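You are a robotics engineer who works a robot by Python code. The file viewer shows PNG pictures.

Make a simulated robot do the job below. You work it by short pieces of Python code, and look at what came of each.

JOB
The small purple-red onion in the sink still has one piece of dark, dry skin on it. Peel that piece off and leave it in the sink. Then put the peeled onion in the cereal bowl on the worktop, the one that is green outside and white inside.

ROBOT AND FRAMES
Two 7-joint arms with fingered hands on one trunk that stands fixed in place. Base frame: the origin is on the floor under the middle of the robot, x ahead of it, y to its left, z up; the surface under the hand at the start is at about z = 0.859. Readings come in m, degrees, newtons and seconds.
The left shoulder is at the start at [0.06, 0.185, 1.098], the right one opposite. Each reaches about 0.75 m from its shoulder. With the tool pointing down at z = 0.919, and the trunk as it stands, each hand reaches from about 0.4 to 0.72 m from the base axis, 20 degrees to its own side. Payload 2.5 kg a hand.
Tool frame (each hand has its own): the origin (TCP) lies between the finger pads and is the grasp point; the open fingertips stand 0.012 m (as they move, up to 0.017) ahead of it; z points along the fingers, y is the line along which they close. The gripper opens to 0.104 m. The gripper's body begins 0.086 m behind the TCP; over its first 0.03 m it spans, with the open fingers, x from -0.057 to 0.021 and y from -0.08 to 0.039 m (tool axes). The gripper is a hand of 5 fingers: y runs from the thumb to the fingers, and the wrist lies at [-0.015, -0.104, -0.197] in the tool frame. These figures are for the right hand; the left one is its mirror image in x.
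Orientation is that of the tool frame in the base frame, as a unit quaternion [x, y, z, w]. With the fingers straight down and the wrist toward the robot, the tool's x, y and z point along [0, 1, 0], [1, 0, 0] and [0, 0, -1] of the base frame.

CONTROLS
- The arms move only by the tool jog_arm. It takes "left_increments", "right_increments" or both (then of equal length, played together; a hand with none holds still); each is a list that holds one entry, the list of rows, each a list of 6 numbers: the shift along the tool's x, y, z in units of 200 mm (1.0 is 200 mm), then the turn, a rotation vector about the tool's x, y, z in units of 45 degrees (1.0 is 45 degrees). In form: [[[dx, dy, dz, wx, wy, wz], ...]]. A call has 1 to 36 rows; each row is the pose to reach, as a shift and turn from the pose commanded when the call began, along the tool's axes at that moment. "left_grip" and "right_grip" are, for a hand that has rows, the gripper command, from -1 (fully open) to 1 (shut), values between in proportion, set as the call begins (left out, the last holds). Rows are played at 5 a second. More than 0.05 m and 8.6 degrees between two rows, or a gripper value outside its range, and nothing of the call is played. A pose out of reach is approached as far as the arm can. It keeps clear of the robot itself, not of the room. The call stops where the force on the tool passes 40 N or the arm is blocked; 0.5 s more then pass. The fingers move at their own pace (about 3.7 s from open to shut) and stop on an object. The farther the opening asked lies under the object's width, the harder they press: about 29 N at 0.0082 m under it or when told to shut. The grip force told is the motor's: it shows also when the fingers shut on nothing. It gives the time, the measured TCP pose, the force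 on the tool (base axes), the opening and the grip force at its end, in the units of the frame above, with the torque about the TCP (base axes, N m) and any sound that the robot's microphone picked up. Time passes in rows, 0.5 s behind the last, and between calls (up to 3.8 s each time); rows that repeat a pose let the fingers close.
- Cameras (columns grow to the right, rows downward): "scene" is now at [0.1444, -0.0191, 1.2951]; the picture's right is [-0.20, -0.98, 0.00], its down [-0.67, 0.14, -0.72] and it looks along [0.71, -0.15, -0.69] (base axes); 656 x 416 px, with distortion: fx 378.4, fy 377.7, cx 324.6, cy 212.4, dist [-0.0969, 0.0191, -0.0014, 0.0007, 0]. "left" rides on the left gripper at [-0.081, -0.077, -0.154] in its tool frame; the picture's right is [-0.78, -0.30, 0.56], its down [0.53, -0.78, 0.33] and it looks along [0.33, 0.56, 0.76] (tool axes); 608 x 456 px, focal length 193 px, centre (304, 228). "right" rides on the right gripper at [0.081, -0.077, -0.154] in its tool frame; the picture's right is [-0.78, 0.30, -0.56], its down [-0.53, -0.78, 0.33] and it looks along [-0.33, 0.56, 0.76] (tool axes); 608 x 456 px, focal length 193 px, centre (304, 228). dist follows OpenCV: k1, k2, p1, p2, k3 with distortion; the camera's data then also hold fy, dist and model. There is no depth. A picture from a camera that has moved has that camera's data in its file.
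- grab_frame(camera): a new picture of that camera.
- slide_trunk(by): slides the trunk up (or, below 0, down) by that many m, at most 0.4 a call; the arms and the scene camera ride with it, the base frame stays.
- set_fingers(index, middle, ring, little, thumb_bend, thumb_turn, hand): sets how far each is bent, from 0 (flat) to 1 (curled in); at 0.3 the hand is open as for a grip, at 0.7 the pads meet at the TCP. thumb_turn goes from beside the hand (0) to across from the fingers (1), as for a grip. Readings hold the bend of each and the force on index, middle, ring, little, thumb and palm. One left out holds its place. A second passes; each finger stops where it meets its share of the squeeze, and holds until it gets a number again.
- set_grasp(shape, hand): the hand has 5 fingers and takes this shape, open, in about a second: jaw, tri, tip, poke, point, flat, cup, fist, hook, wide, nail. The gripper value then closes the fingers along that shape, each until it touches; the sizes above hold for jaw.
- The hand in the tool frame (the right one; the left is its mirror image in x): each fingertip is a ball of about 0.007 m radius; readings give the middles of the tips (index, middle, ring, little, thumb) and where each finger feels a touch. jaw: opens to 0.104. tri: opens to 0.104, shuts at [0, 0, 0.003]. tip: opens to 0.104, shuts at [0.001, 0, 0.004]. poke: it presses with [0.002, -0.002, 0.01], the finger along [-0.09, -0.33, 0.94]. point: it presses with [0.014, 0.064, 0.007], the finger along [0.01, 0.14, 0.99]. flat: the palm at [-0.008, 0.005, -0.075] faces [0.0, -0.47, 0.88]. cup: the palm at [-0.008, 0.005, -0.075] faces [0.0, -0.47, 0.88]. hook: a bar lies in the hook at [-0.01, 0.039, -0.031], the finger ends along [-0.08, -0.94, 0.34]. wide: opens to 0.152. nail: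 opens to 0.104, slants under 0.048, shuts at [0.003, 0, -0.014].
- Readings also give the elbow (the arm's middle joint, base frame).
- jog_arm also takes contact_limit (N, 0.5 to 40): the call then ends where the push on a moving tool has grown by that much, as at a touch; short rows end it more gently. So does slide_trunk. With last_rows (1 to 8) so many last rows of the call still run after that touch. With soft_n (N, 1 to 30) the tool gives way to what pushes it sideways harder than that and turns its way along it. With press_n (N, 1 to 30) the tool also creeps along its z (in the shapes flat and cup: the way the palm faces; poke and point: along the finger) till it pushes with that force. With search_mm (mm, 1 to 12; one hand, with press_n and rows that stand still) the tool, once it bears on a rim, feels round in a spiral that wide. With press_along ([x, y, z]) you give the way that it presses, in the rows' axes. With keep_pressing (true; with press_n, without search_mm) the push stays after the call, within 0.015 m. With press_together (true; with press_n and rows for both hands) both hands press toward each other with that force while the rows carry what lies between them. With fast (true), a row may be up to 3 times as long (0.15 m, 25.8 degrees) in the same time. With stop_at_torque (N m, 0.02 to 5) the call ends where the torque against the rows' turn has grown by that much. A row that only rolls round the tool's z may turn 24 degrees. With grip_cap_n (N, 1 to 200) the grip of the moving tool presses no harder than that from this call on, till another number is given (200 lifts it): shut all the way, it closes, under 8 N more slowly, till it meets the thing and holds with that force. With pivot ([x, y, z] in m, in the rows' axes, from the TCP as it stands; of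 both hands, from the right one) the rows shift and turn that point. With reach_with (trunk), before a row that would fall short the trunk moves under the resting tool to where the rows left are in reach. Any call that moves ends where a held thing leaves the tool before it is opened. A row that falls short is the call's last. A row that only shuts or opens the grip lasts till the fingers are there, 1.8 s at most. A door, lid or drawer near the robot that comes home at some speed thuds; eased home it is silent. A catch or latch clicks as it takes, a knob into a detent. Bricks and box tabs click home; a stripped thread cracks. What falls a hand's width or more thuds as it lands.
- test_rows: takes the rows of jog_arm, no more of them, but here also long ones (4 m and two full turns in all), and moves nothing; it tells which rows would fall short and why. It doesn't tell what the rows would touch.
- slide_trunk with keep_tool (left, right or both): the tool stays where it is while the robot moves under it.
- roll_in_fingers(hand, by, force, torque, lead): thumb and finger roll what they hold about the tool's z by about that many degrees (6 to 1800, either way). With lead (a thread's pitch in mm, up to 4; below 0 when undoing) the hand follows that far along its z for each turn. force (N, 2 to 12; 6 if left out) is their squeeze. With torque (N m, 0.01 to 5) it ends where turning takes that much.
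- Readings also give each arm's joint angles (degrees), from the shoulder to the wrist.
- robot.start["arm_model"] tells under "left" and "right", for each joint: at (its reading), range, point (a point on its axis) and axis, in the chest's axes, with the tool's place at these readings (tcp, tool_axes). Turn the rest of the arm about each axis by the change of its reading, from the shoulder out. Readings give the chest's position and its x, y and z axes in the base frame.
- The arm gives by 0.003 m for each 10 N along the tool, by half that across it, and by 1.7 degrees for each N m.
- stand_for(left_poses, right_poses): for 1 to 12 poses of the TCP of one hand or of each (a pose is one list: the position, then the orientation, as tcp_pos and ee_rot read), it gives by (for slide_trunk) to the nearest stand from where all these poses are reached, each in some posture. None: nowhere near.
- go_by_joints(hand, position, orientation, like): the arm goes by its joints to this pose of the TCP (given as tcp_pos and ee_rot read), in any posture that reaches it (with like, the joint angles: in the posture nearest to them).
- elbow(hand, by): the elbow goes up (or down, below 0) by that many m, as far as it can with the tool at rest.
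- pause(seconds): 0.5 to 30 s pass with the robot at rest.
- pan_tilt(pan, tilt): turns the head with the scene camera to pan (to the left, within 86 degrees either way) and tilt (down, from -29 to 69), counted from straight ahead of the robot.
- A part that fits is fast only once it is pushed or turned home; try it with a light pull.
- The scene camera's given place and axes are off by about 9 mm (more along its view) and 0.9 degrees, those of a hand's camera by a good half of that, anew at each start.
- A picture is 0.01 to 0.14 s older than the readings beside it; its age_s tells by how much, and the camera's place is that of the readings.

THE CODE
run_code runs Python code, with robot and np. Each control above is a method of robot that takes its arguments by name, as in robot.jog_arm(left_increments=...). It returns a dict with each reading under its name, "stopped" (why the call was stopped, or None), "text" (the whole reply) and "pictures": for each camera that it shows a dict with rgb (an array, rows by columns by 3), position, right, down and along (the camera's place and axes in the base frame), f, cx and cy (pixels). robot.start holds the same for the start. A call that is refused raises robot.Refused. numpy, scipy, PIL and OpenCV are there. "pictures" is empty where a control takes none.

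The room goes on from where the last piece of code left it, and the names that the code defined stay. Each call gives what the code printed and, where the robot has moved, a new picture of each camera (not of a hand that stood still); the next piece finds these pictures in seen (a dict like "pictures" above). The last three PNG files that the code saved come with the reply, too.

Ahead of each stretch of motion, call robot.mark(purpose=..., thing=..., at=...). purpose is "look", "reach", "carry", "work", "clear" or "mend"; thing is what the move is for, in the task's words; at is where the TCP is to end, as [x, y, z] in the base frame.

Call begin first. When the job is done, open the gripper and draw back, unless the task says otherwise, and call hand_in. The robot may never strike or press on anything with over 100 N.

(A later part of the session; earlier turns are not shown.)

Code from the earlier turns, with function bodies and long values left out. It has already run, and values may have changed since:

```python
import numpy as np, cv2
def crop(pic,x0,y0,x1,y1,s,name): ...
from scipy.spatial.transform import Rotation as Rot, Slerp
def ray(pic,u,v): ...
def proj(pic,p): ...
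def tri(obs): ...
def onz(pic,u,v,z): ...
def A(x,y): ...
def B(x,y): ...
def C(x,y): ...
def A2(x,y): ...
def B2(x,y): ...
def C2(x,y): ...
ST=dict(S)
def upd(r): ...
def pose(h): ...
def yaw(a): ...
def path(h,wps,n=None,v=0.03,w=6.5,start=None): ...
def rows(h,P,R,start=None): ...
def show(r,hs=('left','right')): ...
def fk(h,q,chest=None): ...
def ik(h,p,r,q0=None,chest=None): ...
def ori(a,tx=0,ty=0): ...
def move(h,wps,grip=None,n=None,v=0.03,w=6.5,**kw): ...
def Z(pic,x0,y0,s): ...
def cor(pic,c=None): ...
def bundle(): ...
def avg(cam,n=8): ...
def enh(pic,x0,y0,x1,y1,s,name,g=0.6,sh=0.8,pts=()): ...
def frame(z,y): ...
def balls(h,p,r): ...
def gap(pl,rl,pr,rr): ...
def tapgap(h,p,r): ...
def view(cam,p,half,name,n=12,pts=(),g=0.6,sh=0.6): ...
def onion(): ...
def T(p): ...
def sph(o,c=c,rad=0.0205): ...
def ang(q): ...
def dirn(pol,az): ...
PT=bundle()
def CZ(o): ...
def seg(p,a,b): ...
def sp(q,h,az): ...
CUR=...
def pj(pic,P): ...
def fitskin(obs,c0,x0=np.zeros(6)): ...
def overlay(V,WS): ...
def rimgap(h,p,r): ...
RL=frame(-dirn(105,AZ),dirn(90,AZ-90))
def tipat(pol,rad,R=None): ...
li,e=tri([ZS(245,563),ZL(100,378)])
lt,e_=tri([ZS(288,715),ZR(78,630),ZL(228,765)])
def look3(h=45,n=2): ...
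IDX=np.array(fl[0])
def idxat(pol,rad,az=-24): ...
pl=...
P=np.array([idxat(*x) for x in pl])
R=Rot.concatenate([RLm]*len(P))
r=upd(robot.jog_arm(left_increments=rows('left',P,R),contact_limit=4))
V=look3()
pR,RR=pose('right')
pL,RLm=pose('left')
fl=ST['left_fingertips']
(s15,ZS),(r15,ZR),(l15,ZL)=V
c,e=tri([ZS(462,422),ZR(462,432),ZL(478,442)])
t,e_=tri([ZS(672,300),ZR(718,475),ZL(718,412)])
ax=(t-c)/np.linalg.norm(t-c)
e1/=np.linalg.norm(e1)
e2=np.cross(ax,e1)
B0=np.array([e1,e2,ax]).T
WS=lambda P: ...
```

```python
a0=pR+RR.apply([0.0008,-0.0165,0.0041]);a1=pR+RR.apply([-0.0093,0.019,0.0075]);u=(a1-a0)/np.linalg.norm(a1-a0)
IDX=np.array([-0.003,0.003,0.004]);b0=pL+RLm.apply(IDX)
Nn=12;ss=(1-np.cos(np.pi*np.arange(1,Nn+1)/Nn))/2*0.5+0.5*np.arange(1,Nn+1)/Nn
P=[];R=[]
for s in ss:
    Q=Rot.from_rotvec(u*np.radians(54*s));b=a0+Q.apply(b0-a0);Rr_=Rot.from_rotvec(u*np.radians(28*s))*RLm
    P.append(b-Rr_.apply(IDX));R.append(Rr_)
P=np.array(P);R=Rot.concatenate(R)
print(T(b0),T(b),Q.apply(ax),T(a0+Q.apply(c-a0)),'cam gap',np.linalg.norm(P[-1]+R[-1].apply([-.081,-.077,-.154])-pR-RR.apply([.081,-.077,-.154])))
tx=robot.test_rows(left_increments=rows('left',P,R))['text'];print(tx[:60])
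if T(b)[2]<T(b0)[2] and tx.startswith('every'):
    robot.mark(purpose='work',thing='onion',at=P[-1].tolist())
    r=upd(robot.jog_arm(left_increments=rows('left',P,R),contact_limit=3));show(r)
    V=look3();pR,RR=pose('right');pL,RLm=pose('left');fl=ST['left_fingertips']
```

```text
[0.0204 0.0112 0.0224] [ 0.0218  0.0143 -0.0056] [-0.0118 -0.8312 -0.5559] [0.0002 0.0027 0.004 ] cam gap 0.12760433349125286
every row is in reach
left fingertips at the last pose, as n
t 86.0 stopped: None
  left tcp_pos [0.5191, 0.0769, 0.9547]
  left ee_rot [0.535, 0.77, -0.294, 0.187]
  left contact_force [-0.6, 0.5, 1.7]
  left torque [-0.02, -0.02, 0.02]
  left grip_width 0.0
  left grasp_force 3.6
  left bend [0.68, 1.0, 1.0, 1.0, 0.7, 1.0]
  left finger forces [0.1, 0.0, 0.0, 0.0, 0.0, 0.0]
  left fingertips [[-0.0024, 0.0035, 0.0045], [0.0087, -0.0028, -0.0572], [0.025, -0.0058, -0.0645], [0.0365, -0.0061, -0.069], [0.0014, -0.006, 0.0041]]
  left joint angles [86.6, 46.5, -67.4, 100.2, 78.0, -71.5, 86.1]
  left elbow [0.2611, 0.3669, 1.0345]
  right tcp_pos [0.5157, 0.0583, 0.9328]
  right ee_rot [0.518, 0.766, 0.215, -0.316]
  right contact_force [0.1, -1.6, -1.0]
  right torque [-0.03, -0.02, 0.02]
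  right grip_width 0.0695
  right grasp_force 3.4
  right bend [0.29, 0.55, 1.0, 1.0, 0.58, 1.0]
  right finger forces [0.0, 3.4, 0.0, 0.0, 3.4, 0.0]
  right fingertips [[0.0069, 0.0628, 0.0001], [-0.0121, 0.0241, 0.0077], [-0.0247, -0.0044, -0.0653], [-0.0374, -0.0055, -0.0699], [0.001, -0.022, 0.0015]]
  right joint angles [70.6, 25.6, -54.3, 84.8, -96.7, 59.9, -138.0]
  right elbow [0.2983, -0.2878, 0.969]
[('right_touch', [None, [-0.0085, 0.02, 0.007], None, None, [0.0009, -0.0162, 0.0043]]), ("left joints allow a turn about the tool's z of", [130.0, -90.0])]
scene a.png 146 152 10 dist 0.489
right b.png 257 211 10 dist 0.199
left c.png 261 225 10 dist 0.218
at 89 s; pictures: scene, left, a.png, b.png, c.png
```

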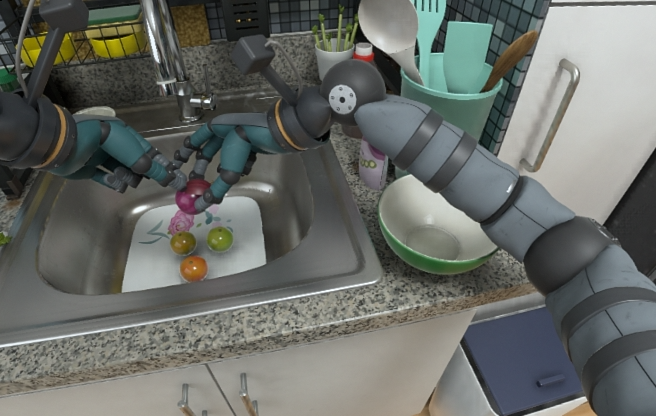

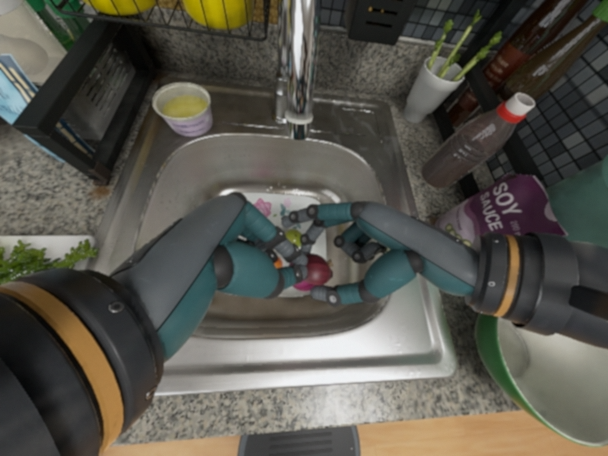

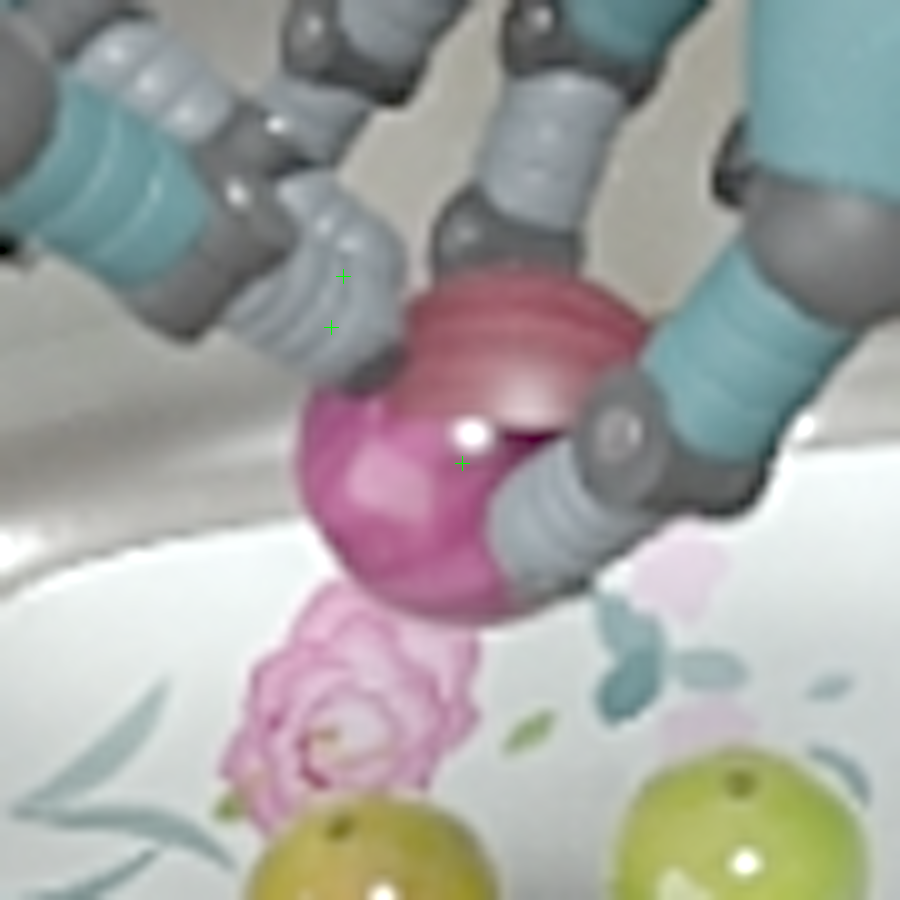

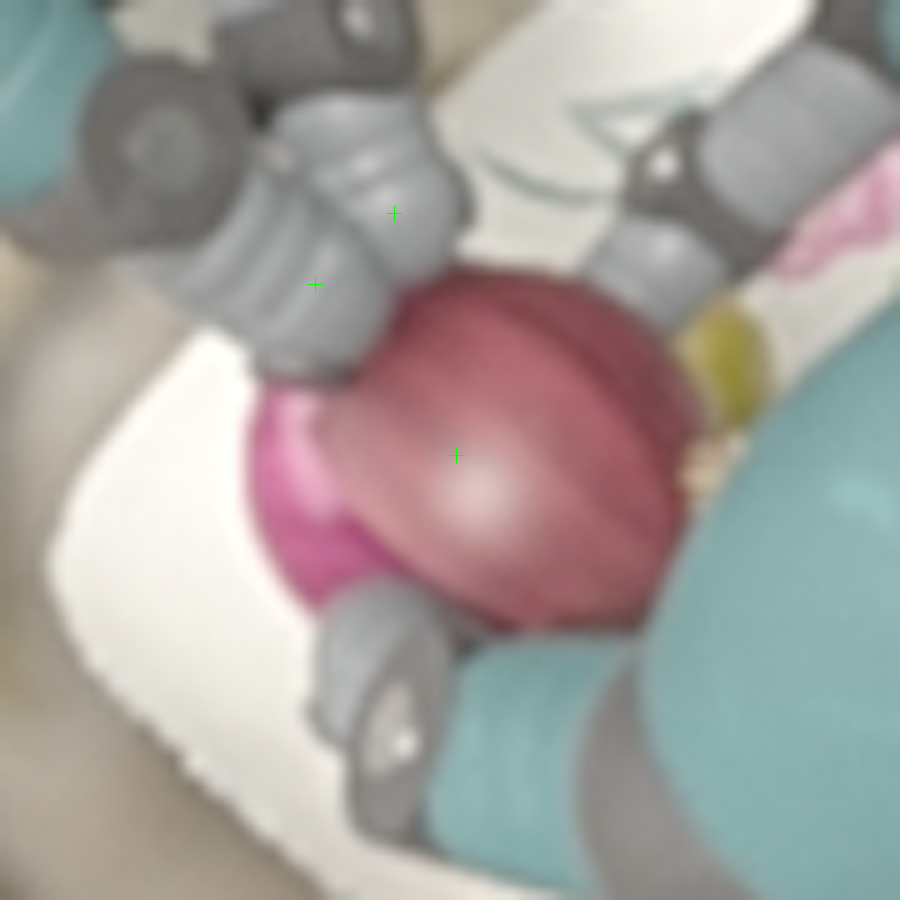

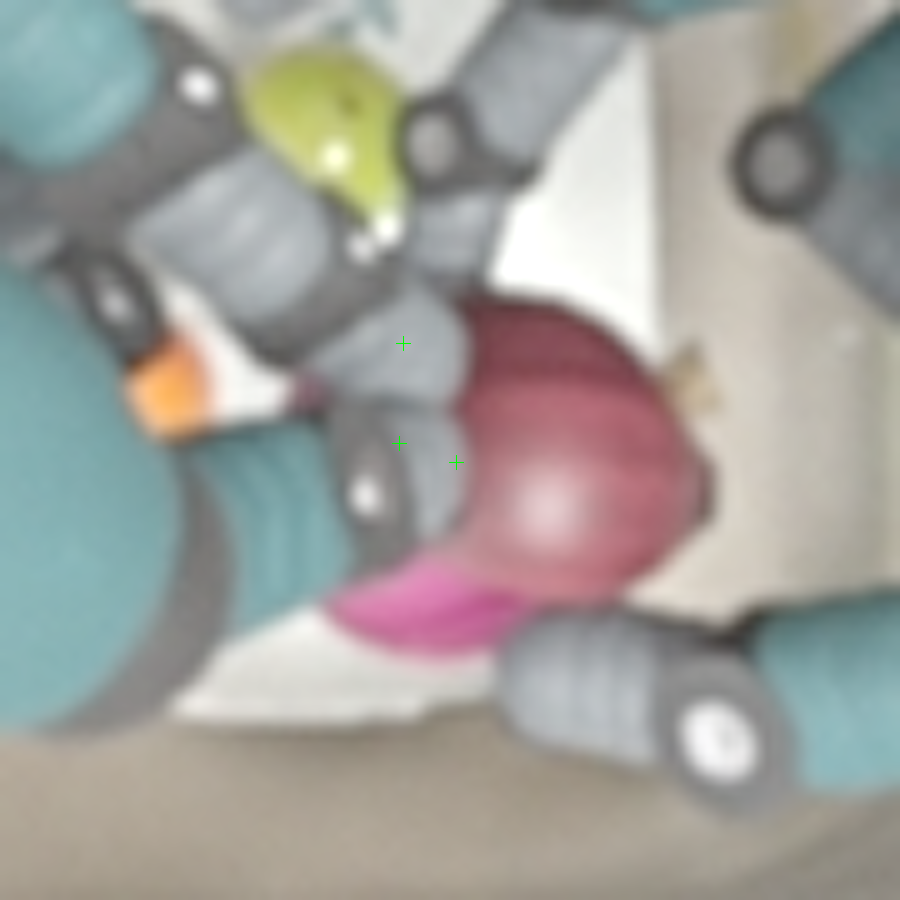

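```python
(s16,ZS),(r16,ZR),(l16,ZL)=V
t,e_=tri([ZR(712,478),ZL(690,380)]);cn,e=tri([ZS(455,463),ZR(440,462),ZL(455,475)]);print(T(cn),e,T(t),e_,np.linalg.norm(t-cn),(t-cn)/np.linalg.norm(t-cn))
obs=[('near',ZS(400,418)),('near',ZS(500,430)),('near',ZS(560,428)),('low',ZS(388,405)),('sil',ZS(510,262)),('sil',ZS(630,305)),('sil',ZS(420,295)),
 ('near',ZR(335,485)),('near',ZR(420,575)),('near',ZR(530,630)),('low',ZR(322,405)),('low',ZR(410,300)),('sil',ZR(520,268)),('sil',ZR(660,350)),('sil',ZR(697,420)),
 ('near',ZL(460,572)),('near',ZL(550,603)),('near',ZL(660,555)),('top',ZL(712,490)),('sil',ZL(510,290)),('sil',ZL(620,330)),('sil',ZL(685,420))]
x0=np.r_[ax*0.008,u*np.radians(30)]
xs,WS=fitskin(obs,cn,x0);overlay(V,WS)
for k in CUR:print(k,(np.array([T(p) for p in WS(CUR[k])[::4]])*1000).round(),np.linalg.norm(WS(CUR[k])[::4]-cn,axis=1))
```

```text
[0.0017 0.0006 0.0081] [[0.1, 0.1], [-0.1, -0.3], [0.0, 0.1]] [-0.0122  0.0001 -0.0169] [[-0.2, 0.1], [0.0, -0.2]] 0.028533405220415656 [ 0.3393 -0.8989  0.2772]
[ 0.0002 -0.0058  0.0032] [ 36.6765   3.7638 -12.3198] [ 0.4  0.2  0.6  0.4  0.9  1.8 -0.7  0.7  0.3  0.5  0.1  0.2 -0.8  0.1  0.4  0.4  1.   1.6  0.2 -0.2 -0.6 -0.9]
near [[ 19.  -9.   1.]
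 [ 15. -14.  -4.]
 [  8. -18.  -7.]
 [  0. -18. -10.]
 [ -8. -16. -10.]
 [-15. -14. -10.]] [0.021  0.0231 0.0247 0.0258 0.0265 0.0285]
far [[ 11.  16.  -1.]
 [  4.  17.  -6.]
 [ -3.  15. -10.]
 [ -9.  10. -12.]
 [-15.   4. -12.]
 [-19.  -2. -11.]] [0.0198 0.0217 0.0234 0.0247 0.0257 0.028 ]
low [[11. 16. -1.]
 [14. 12. -5.]
 [17.  6. -7.]
 [19. -0. -6.]
 [19. -6. -3.]] [0.0198 0.0211 0.0219 0.0221 0.0217]
top [[-20.  -4. -11.]
 [-17.  -9. -13.]] [0.0289 0.0296]
at 89 s; pictures: a.png, b.png, c.png
```

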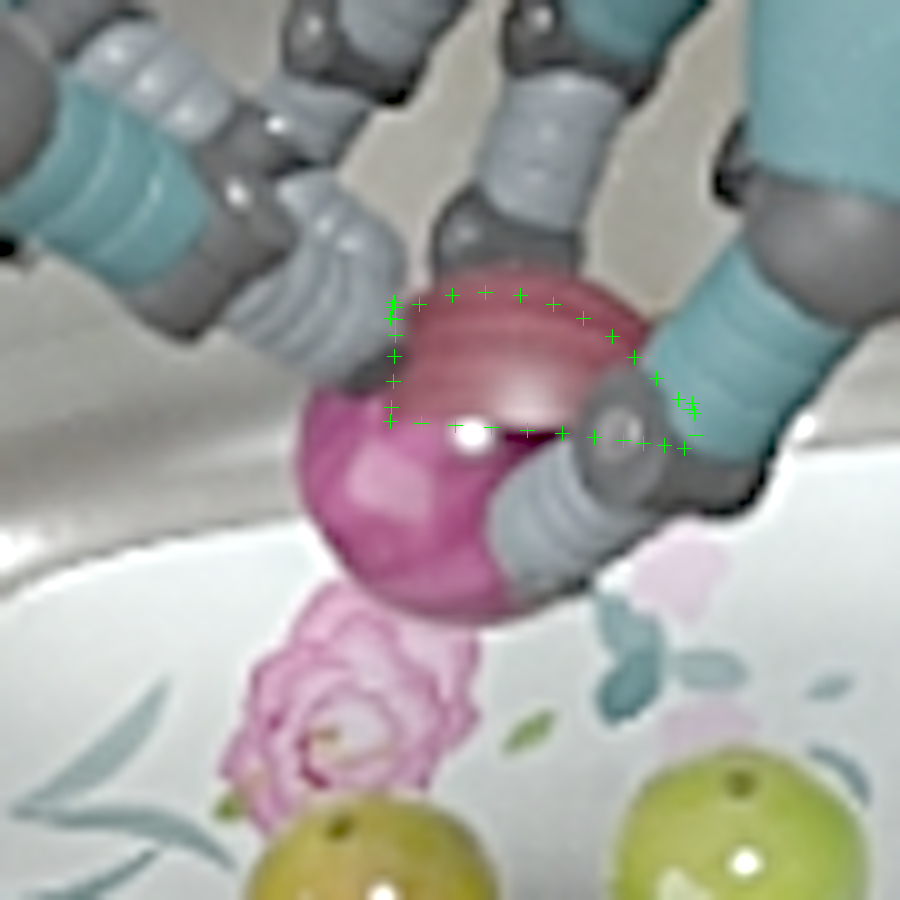

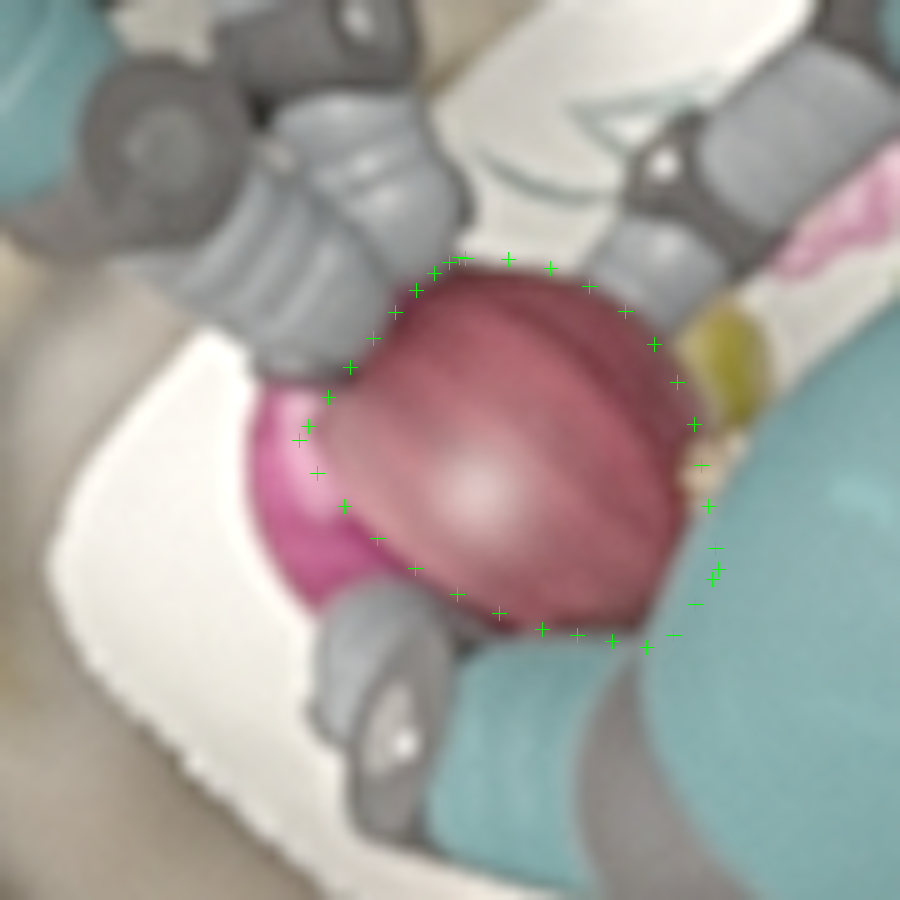

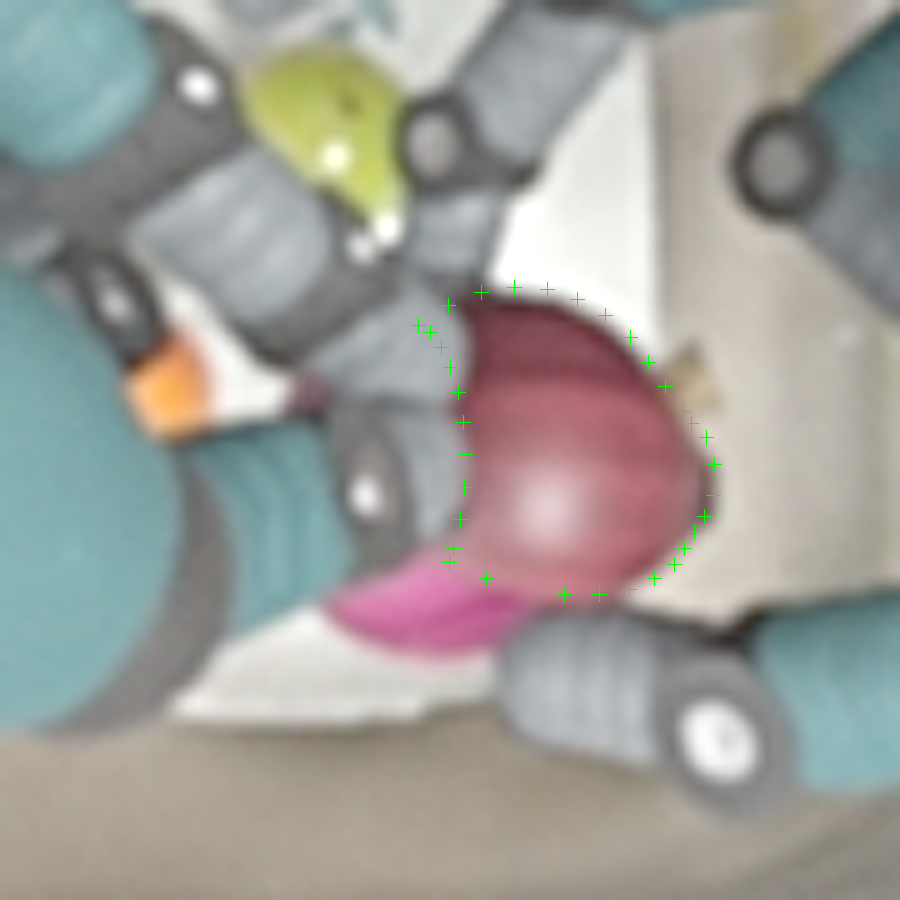

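```python
c=cn;OC=T(c);ax=(t-c)/np.linalg.norm(t-c);e1=RR.apply([0.87,0,-0.49]);e1-=ax*(e1@ax);e1/=np.linalg.norm(e1);e2=np.cross(ax,e1)
MID=(np.array(fl[0])+np.array(fl[4]))/2
print([ang(pL+RLm.apply(x)-c) for x in(fl[0],fl[4],MID)])
pl=[(85,-18,0.0268),(79,-15,0.0264),(72,-12,0.0262),(64,-10,0.0262),(56,-8,0.0264),(48,-7,0.0270),(41,-6,0.0280),(36,-6,0.0292),(33,-6,0.030)]
R=Rot.concatenate([Rot.from_rotvec(u*np.radians(8*(i+1)/len(pl)))*RLm for i in range(len(pl))])
P=np.array([c+x[2]*dirn(x[0],x[1])-R[i].apply(MID) for i,x in enumerate(pl)])
print(T(P[-1]),'cam gap',np.linalg.norm(P[-1]+R[-1].apply([-.081,-.077,-.154])-pR-RR.apply([.081,-.077,-.154])),tapgap('left',P[-1],R[-1]))
robot.mark(purpose='work',thing='piece of dry skin',at=P[-1].tolist())
r=upd(robot.jog_arm(left_increments=rows('left',P,R),contact_limit=3));show(r)
V=look3();pR,RR=pose('right');pL,RLm=pose('left');fl=ST['left_fingertips']
```

```text
[(85, -26, np.float64(0.0267)), (93, -6, np.float64(0.0256)), (89, -16, np.float64(0.0256))]
[ 0.0075  0.0042 -0.0223] cam gap 0.08518184408002238 0.05017100985689603
t 93.2 stopped: None
  left tcp_pos [0.525, 0.0499, 0.9538]
  left ee_rot [0.551, 0.783, -0.257, 0.133]
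  left contact_force [-0.2, 0.0, -0.2]
  left torque [0.0, -0.02, 0.01]
  left grip_width 0.0
  left grasp_force 2.7
  left bend [0.7, 0.96, 0.98, 0.99, 0.68, 1.0]
  left finger forces [0.1, 0.0, 0.0, 0.1, 0.0, 0.0]
  left fingertips [[-0.004, 0.0018, 0.0033], [0.0093, -0.0045, -0.0525], [0.0254, -0.0061, -0.0598], [0.037, -0.0076, -0.0647], [0.0019, -0.0086, 0.0023]]
  left joint angles [91.1, 37.2, -70.3, 93.9, 76.2, -78.7, 85.4]
  left elbow [0.2873, 0.3321, 1.0479]
  right tcp_pos [0.5158, 0.0582, 0.9331]
  right ee_rot [0.518, 0.765, 0.216, -0.316]
  right contact_force [-0.2, -0.2, -0.9]
  right torque [-0.02, -0.04, -0.01]
  right grip_width 0.0694
  right grasp_force 3.5
  right bend [0.29, 0.55, 1.0, 1.0, 0.58, 1.0]
  right finger forces [0.0, 3.1, 0.1, 0.1, 3.0, 0.0]
  right fingertips [[0.0069, 0.0628, 0.0001], [-0.0121, 0.0241, 0.0077], [-0.0247, -0.0044, -0.0653], [-0.0374, -0.0055, -0.0699], [0.001, -0.022, 0.0015]]
  right joint angles [70.6, 25.6, -54.3, 84.8, -96.7, 59.9, -138.0]
  right elbow [0.2983, -0.2878, 0.969]
[('right_touch', [None, [-0.0083, 0.0205, 0.0084], None, None, [0.0011, -0.0157, 0.0043]]), ("left joints allow a turn about the tool's z of", [120.0, -80.0]), ('heard', 'thud')]
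scene a.png 145 152 10 dist 0.487
right b.png 255 211 10 dist 0.197
left c.png 240 231 10 dist 0.214
at 93 s; pictures: scene, left, a.png, b.png, c.png
```

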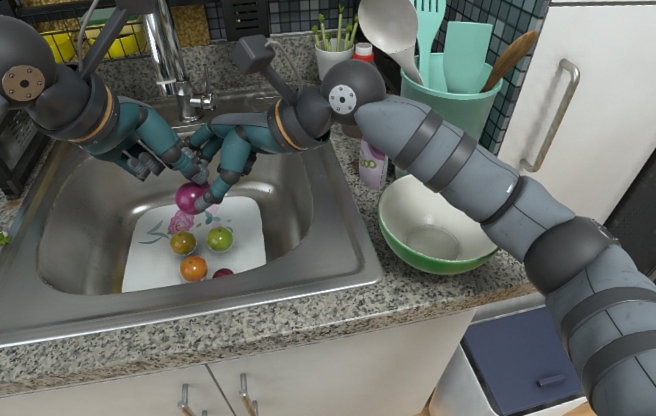

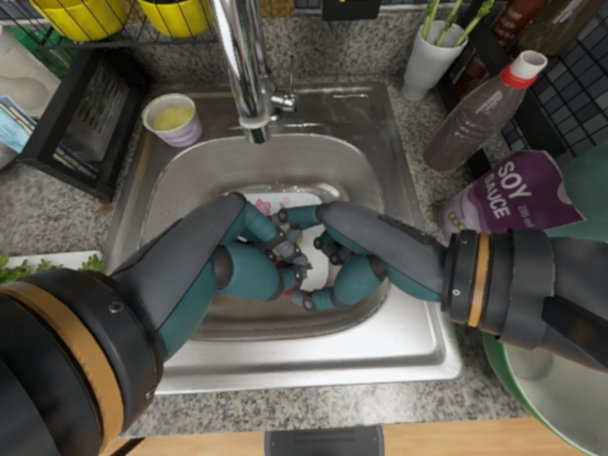

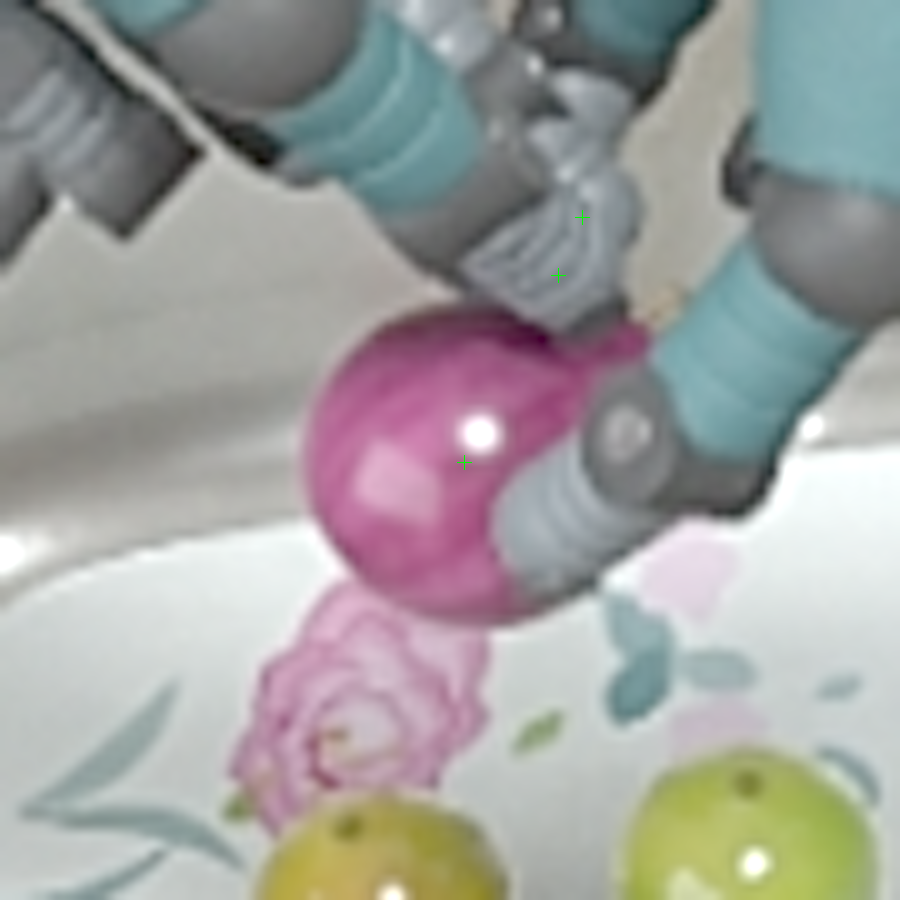

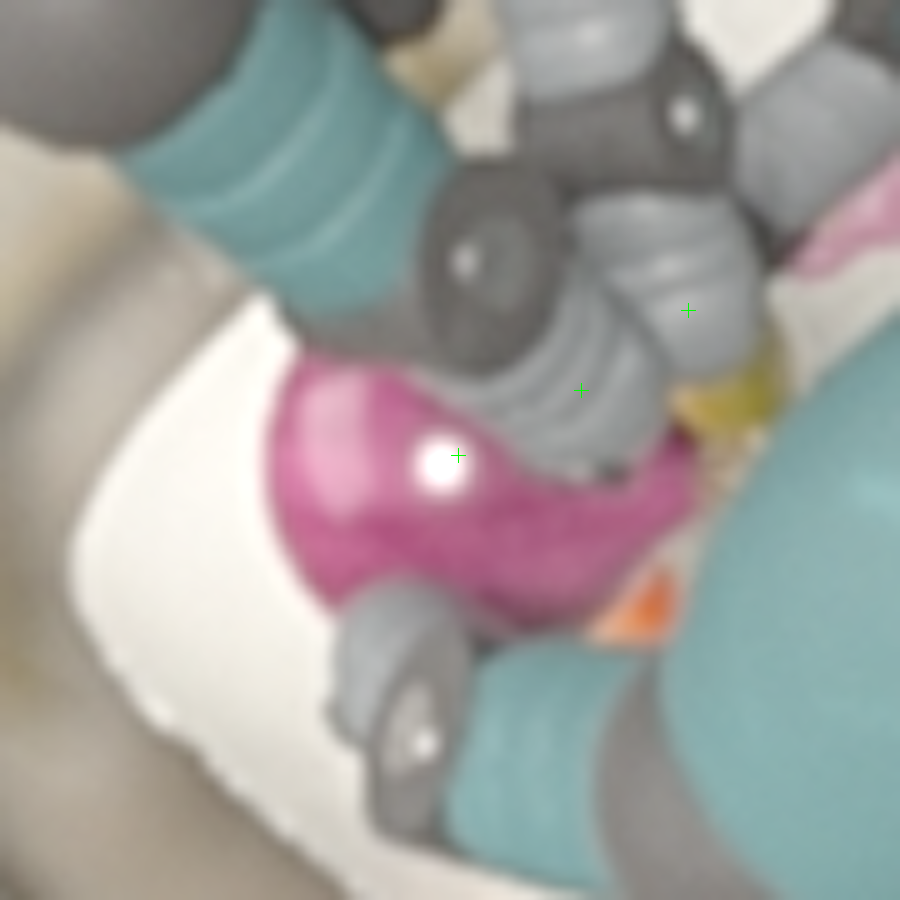

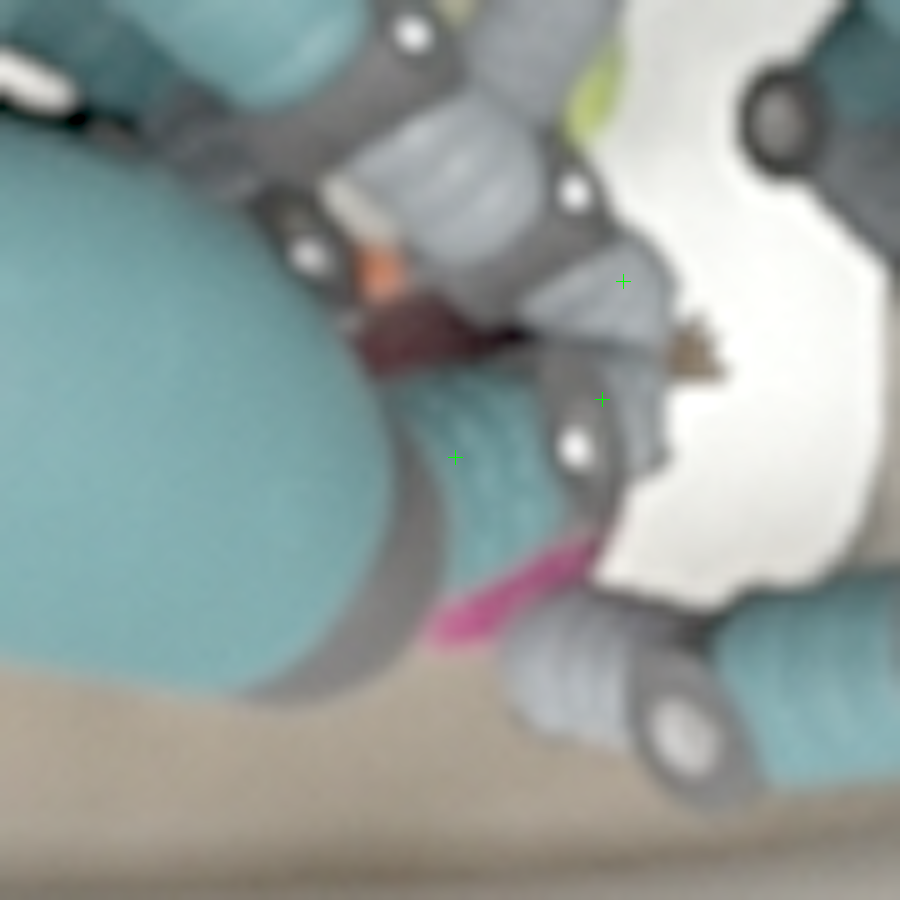

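```python
PK=np.array([0.44,0.24,1.02]);RK=ori(-10,0,-20)
Pl,Rl=path('left',[(pL+RLm.apply([0.004,0,-0.035]),RLm),([0.50,0.14,1.02],Slerp([0,1],Rot.concatenate([RLm,RK]))(0.4)),(PK,RK)],v=0.028)
tx=robot.test_rows(left_increments=rows('left',Pl,Rl))['text'];print(tx[:200],[round(tapgap('left',Pl[i],Rl[i]),3) for i in range(len(Pl))])
if tx.startswith('every'):
    robot.mark(purpose='clear',thing='piece of dry skin',at=PK.tolist())
    r=upd(robot.jog_arm(left_increments=rows('left',Pl,Rl),left_grip=0.3));show(r,['left'])
    robot.mark(purpose='reach',thing='onion',at=pR.tolist())
    r=upd(robot.set_fingers(hand='right',index=0.63));show(r,['right'])
print('holder rim')
for z in (1.02,1.04,1.06):
  for f,pts in ((A2,[(790,225),(830,262),(880,280),(940,275),(975,245),(850,185)]),(B2,[(868,660),(885,730),(940,780),(1025,715),(900,610)]),(C2,[(650,262),(740,282),(850,255),(940,205),(988,130),(780,112)])):
    p=np.array([onz(*CZ(f(x,y)),z)[:2] for x,y in pts]);s=np.linalg.lstsq(np.c_[2*p,np.ones(len(p))],(p**2).sum(1),rcond=None)[0]
    print(z,s[:2],np.sqrt(s[2]+s[:2]@s[:2]).round(4))
print('bowl rim')
for z in (0.925,0.935):
  for f,pts in ((A2,[(748,480),(850,410),(980,510),(880,590),(790,555),(940,440)]),(B2,[(563,890),(700,755),(822,880),(680,1020),(600,985),(790,790)]),(C2,[(688,525),(900,397),(860,622),(1040,430),(1020,570)])):
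    p=np.array([onz(*CZ(f(x,y)),z)[:2] for x,y in pts]);s=np.linalg.lstsq(np.c_[2*p,np.ones(len(p))],(p**2).sum(1),rcond=None)[0]
    print(z,s[:2],np.sqrt(s[2]+s[:2]@s[:2]).round(4))
print(PT['bowlbot'])
```

```text
every row is in reach
left fingertips at the last pose, as now bent (base frame): [[0.442, 0.234, 1.017], [0.441, 0.266, 1.065], [0.443, 0.284, 1.068], [0.444, 0.297, 1.068], [0.432, 0.242, 1.017]] [np.float64(0.046), np.float64(0.04), np.float64(0.039), np.float64(0.043), np.float64(0.06), np.float64(0.08), np.float64(0.101), np.float64(0.124), np.float64(0.148), np.float64(0.166), np.float64(0.172)]
t 95.9 stopped: None
  left tcp_pos [0.4416, 0.2401, 1.0199]
  left ee_rot [0.756, 0.63, -0.135, 0.11]
  left contact_force [0.2, -0.6, -0.1]
  left torque [-0.01, 0.01, -0.02]
  left grip_width 0.0364
  left grasp_force 0.0
  left bend [0.55, 0.93, 0.95, 0.96, 0.56, 1.0]
  left finger forces [0.1, 0.0, 0.0, 0.0, 0.0, 0.1]
  left fingertips [[-0.0003, 0.0257, 0.004], [0.0085, -0.0035, -0.0471], [0.0248, -0.0081, -0.0561], [0.0356, -0.0081, -0.0621], [0.0001, -0.026, 0.0035]]
  left joint angles [92.3, 70.9, -56.6, 101.0, 99.8, -83.3, 29.6]
  left elbow [0.168, 0.4364, 1.0544]
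[('right_touch', [None, [-0.0087, 0.0201, 0.0076], None, None, [0.0011, -0.0165, 0.0044]]), ("left joints allow a turn about the tool's z of", [90.0, -130.0])]
t 97.0 stopped: None
  right tcp_pos [0.5141, 0.0595, 0.9327]
  right ee_rot [0.518, 0.765, 0.215, -0.315]
  right contact_force [0.2, 0.6, -0.7]
  right torque [0.02, -0.03, 0.01]
  right grip_width 0.0524
  right grasp_force 3.4
  right bend [0.4, 0.55, 1.0, 1.0, 0.57, 1.0]
  right finger forces [0.0, 3.2, 0.0, 0.0, 3.2, 0.0]
  right fingertips [[0.0084, 0.0463, 0.0052], [-0.0121, 0.0241, 0.0077], [-0.0247, -0.0044, -0.0653], [-0.0374, -0.0055, -0.0699], [0.001, -0.022, 0.0015]]
  right joint angles [70.7, 25.5, -54.3, 84.6, -96.6, 60.0, -138.1]
  right elbow [0.2983, -0.2878, 0.969]
[('left_mean force', [0.28, 0.16, -0.06]), ('right_mean force', [-0.12, 0.05, -0.25]), ('right_touch', [None, [-0.0096, 0.0203, 0.0081], None, None, [0.0015, -0.0162, 0.0041]])]
holder rim
1.02 [ 0.5854 -0.2904] 0.0674
1.02 [ 0.572  -0.2861] 0.0625
1.02 [ 0.5757 -0.2859] 0.0653
1.04 [ 0.5528 -0.2709] 0.0625
1.04 [ 0.5563 -0.2751] 0.0579
1.04 [ 0.559  -0.2679] 0.0617
1.06 [ 0.5202 -0.2514] 0.0575
1.06 [ 0.5407 -0.264 ] 0.0532
1.06 [ 0.5423 -0.2499] 0.058
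bowl rim
0.925 [ 0.4283 -0.2263] 0.0757
0.925 [ 0.4263 -0.221 ] 0.0735
0.925 [ 0.4296 -0.2245] 0.0741
0.935 [ 0.4205 -0.2208] 0.0736
0.935 [ 0.4245 -0.2187] 0.0715
0.935 [ 0.4262 -0.2188] 0.0725
[ 0.4198 -0.219   0.8783]
at 97 s; pictures: scene, right, left
```

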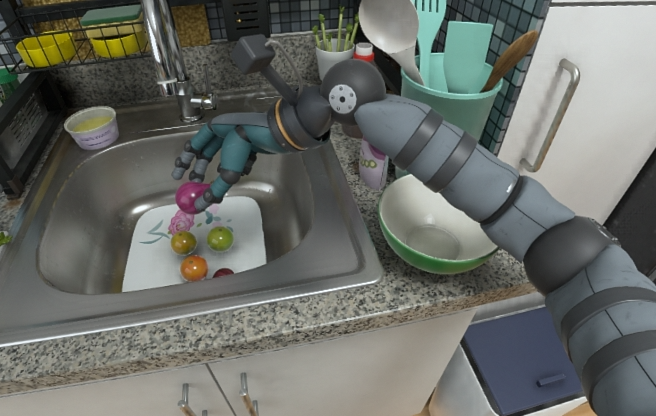

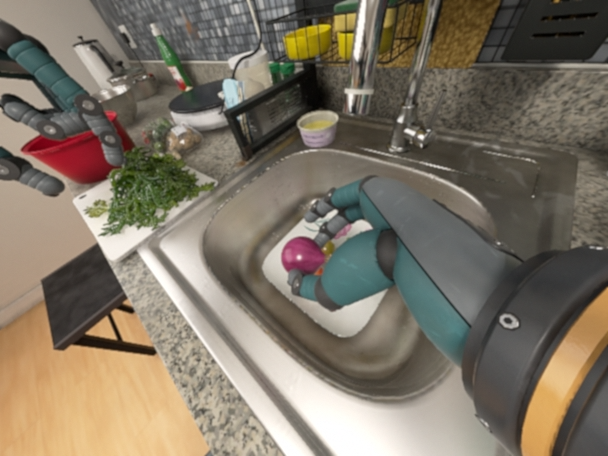

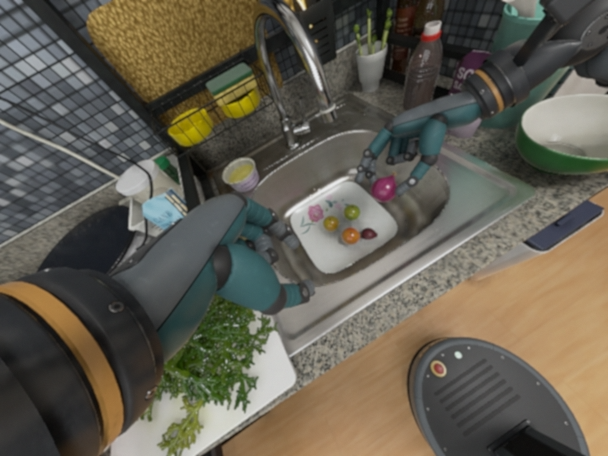

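```python
pR,RR=pose('right');BC=np.array([0.423,-0.220]);RB=ori(8,0,0)
Pr,Rr=path('right',[([0.495,0.02,0.972],ori(20,0,35)),([0.44,-0.13,1.0],ori(12,0,10)),([BC[0],BC[1],0.965],RB)],v=0.02)
qr=None
for i in range(0,len(Pr),2):
    qr,ea,_=ik('right',Pr[i],Rr[i],qr);a=fk('right',qr)[2]
    hg=min(np.linalg.norm(b[:2]-[0.556,-0.272])-0.062-x for b,x in balls('right',Pr[i],Rr[i]))
    print(Pr[i],qr.round(),round(ea),a[3].round(2),a[5].round(2),'holder',round(hg,3))
tx=robot.test_rows(right_increments=rows('right',Pr,Rr))['text'];print(tx[:250])
if tx.startswith('every'):
    robot.mark(purpose='carry',thing='peeled onion',at=[BC[0],BC[1],0.905])
    r=upd(robot.jog_arm(right_increments=rows('right',Pr,Rr)));show(r,['right'])
```

```text
[0.5133 0.058  0.9347] [  71.   25.  -54.   84.  -97.   60. -138.] 0 [ 0.3  -0.28  0.97] [ 0.47 -0.12  1.06] holder 0.073
[0.5069 0.0455 0.9507] [  74.   27.  -55.   87.  -98.   64. -135.] 0 [ 0.3  -0.29  0.98] [ 0.46 -0.12  1.09] holder 0.075
[0.4947 0.0193 0.9723] [  79.   31.  -55.   92.  -99.   70. -132.] 0 [ 0.3  -0.31  1.  ] [ 0.44 -0.13  1.13] holder 0.079
[ 0.4805 -0.014   0.9833] [  82.   36.  -55.   98.  -99.   76. -129.] 0 [ 0.29 -0.33  1.02] [ 0.42 -0.15  1.15] holder 0.085
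[ 0.4655 -0.0513  0.9921] [  85.   41.  -55.  104.  -99.   82. -128.] 0 [ 0.27 -0.35  1.03] [ 0.39 -0.17  1.17] holder 0.083
[ 0.4515 -0.0903  0.9978] [  87.   46.  -54.  108.  -99.   87. -129.] 0 [ 0.26 -0.37  1.04] [ 0.37 -0.18  1.18] holder 0.064
[ 0.4404 -0.1284  1.    ] [  89.   51.  -54.  112.  -99.   91. -131.] 0 [ 0.24 -0.38  1.05] [ 0.35 -0.2   1.19] holder 0.05
[ 0.4321 -0.1651  0.9933] [  89.   57.  -54.  115.  -99.   93. -133.] 0 [ 0.22 -0.4   1.05] [ 0.34 -0.22  1.19] holder 0.038
[ 0.4259 -0.1994  0.9771] [  87.   63.  -54.  118. -100.   92. -136.] 0 [ 0.2  -0.42  1.04] [ 0.33 -0.24  1.17] holder 0.031
[ 0.4233 -0.2177  0.9664] [  85.   66.  -54.  120. -102.   91. -138.] 0 [ 0.18 -0.42  1.04] [ 0.32 -0.25  1.16] holder 0.029
every row is in reach
right fingertips at the last pose, as now bent (base frame): [[0.47, -0.207, 0.96], [0.451, -0.23, 0.958], [0.425, -0.247, 1.03], [0.426, -0.259, 1.035], [0.403, -0.223, 0.963]]
t 102.1 stopped: None
  right tcp_pos [0.4254, -0.2206, 0.965]
  right ee_rot [0.655, 0.755, 0.0, -0.004]
  right contact_force [0.1, -0.7, -0.1]
  right torque [0.01, 0.01, 0.0]
  right grip_width 0.0508
  right grasp_force 3.4
  right bend [0.41, 0.55, 1.0, 1.0, 0.57, 1.0]
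  right finger forces [0.0, 3.2, 0.0, 0.0, 3.4, 0.0]
  right fingertips [[0.0074, 0.0448, 0.0051], [-0.0121, 0.0241, 0.0077], [-0.0247, -0.0044, -0.0653], [-0.0374, -0.0055, -0.0699], [0.0007, -0.0209, 0.0019]]
  right joint angles [84.9, 66.8, -54.0, 120.1, -101.4, 91.0, -138.5]
  right elbow [0.1797, -0.4298, 1.0403]
[('right_touch', [None, [-0.0083, 0.0204, 0.0073], None, None, [0.0012, -0.0162, 0.0036]]), ("right joints allow a turn about the tool's z of", [160.0, -20.0])]
at 102 s; pictures: scene, right
```

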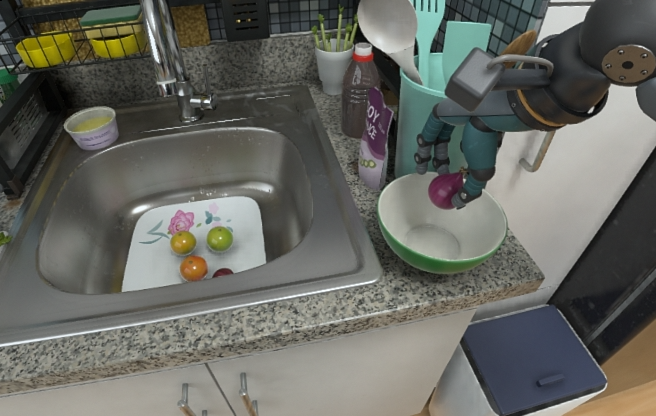

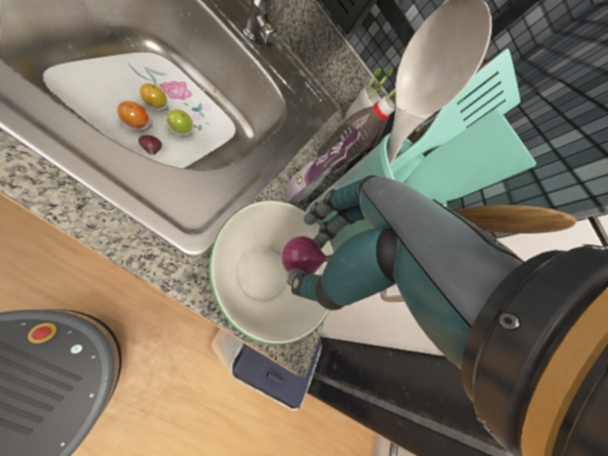

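```python
r17=avg('right',2);s17=avg('scene',2)
bb,e=tri([CZ((r17,262.5,272.5)),CZ((s17,434,242)),CZ(A2(846,546)),CZ(B2(679,889)),CZ(C2(835,560))]);print(bb,e)
enh(r17,200,190,350,350,6,'a.png',g=1,pts=[bb]);enh(s17,370,150,520,285,6,'b.png',g=1,pts=[bb])
pR,RR=pose('right');G=np.array([bb[0]-0.004,bb[1]-0.001,bb[2]+0.019+0.009-0.007]);print(G)
```

```text
[ 0.4192 -0.2189  0.8808] [[0.0, 0.7], [-2.4, 0.6], [0.3, -0.9], [0.4, 0.6], [0.4, -0.2]]
[ 0.4152 -0.2199  0.9018]
at 102 s; pictures: a.png, b.png
```

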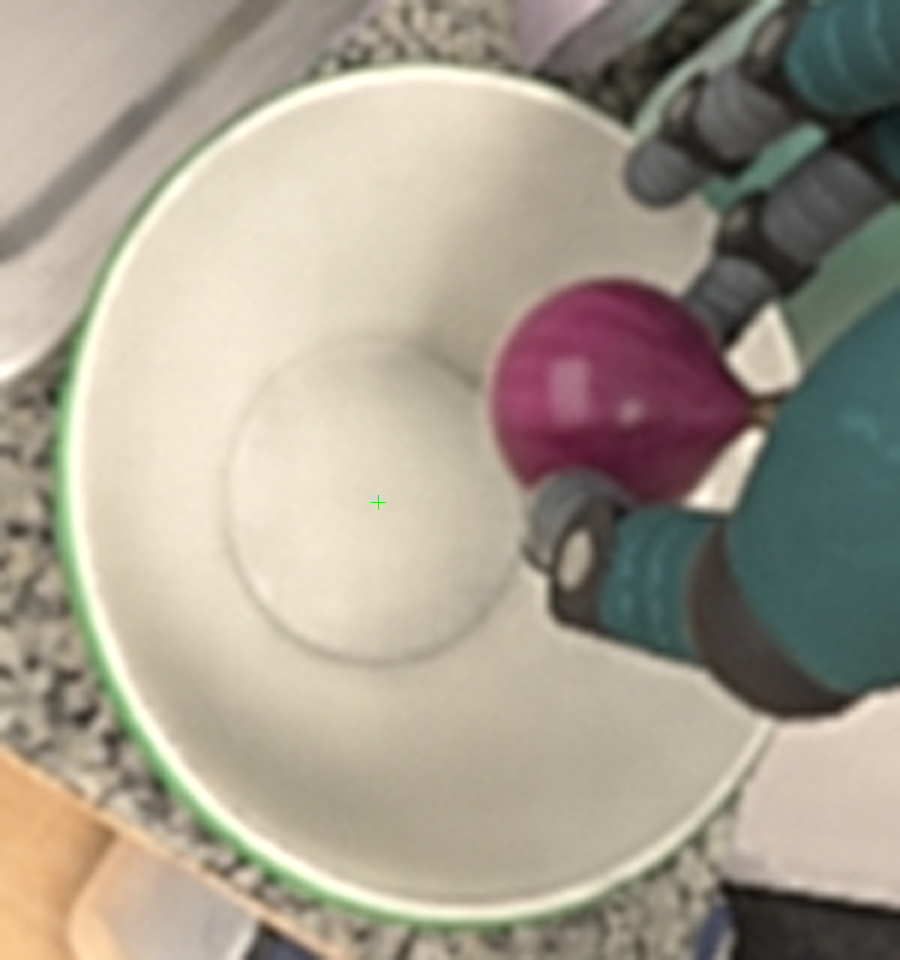

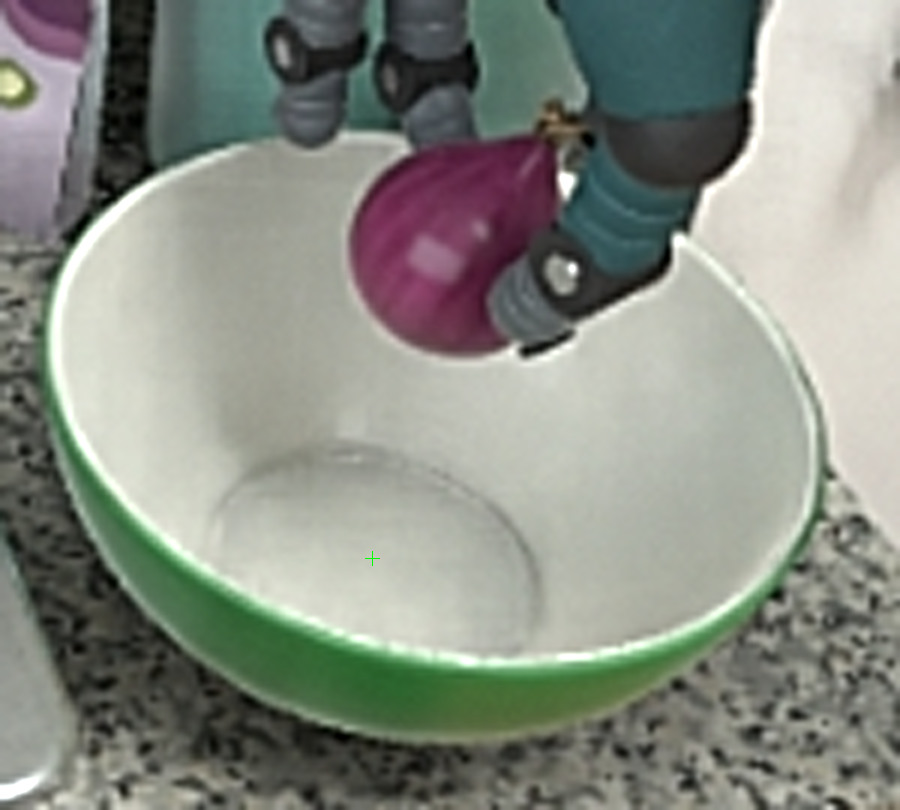

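```python
G=np.array([0.416,-0.220,0.888])
robot.mark(purpose='carry',thing='peeled onion',at=[0.416,-0.220,0.90])
r=move('right',[([0.417,-0.220,0.93],RB),(G,RB)],v=0.006,contact_limit=2);show(r,['right'])
```

```text
t 106.0 stopped: stopped in row 16 (right hand): the force on the tool changed by as much as was asked; the commanded pose now lies on the row's line, as far along as the tool got
  right tcp_pos [0.4158, -0.2224, 0.898]
  right ee_rot [0.655, 0.755, 0.001, 0.001]
  right contact_force [0.4, -0.1, -0.7]
  right torque [-0.01, 0.02, -0.03]
  right grip_width 0.0505
  right grasp_force 3.0
  right bend [0.41, 0.55, 1.0, 1.0, 0.57, 1.0]
  right finger forces [0.0, 3.1, 0.1, 0.0, 3.2, 0.0]
  right fingertips [[0.0074, 0.0448, 0.0051], [-0.0121, 0.0241, 0.0077], [-0.0247, -0.0044, -0.0653], [-0.0374, -0.0055, -0.0699], [0.0007, -0.0209, 0.0019]]
  right joint angles [73.8, 73.3, -57.7, 128.2, -109.8, 79.3, -134.9]
  right elbow [0.1517, -0.4375, 1.0235]
[('right_touch', [None, [-0.0095, 0.0202, 0.0065], None, None, [0.0009, -0.0147, 0.0044]]), ("right joints allow a turn about the tool's z of", [320.0, -20.0]), ('stopped in row 16 (right hand)', "the force on the tool changed by as much as was asked; the commanded pose now lies on the row's line, as far along as the tool got")]
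at 106 s; pictures: scene, right
```

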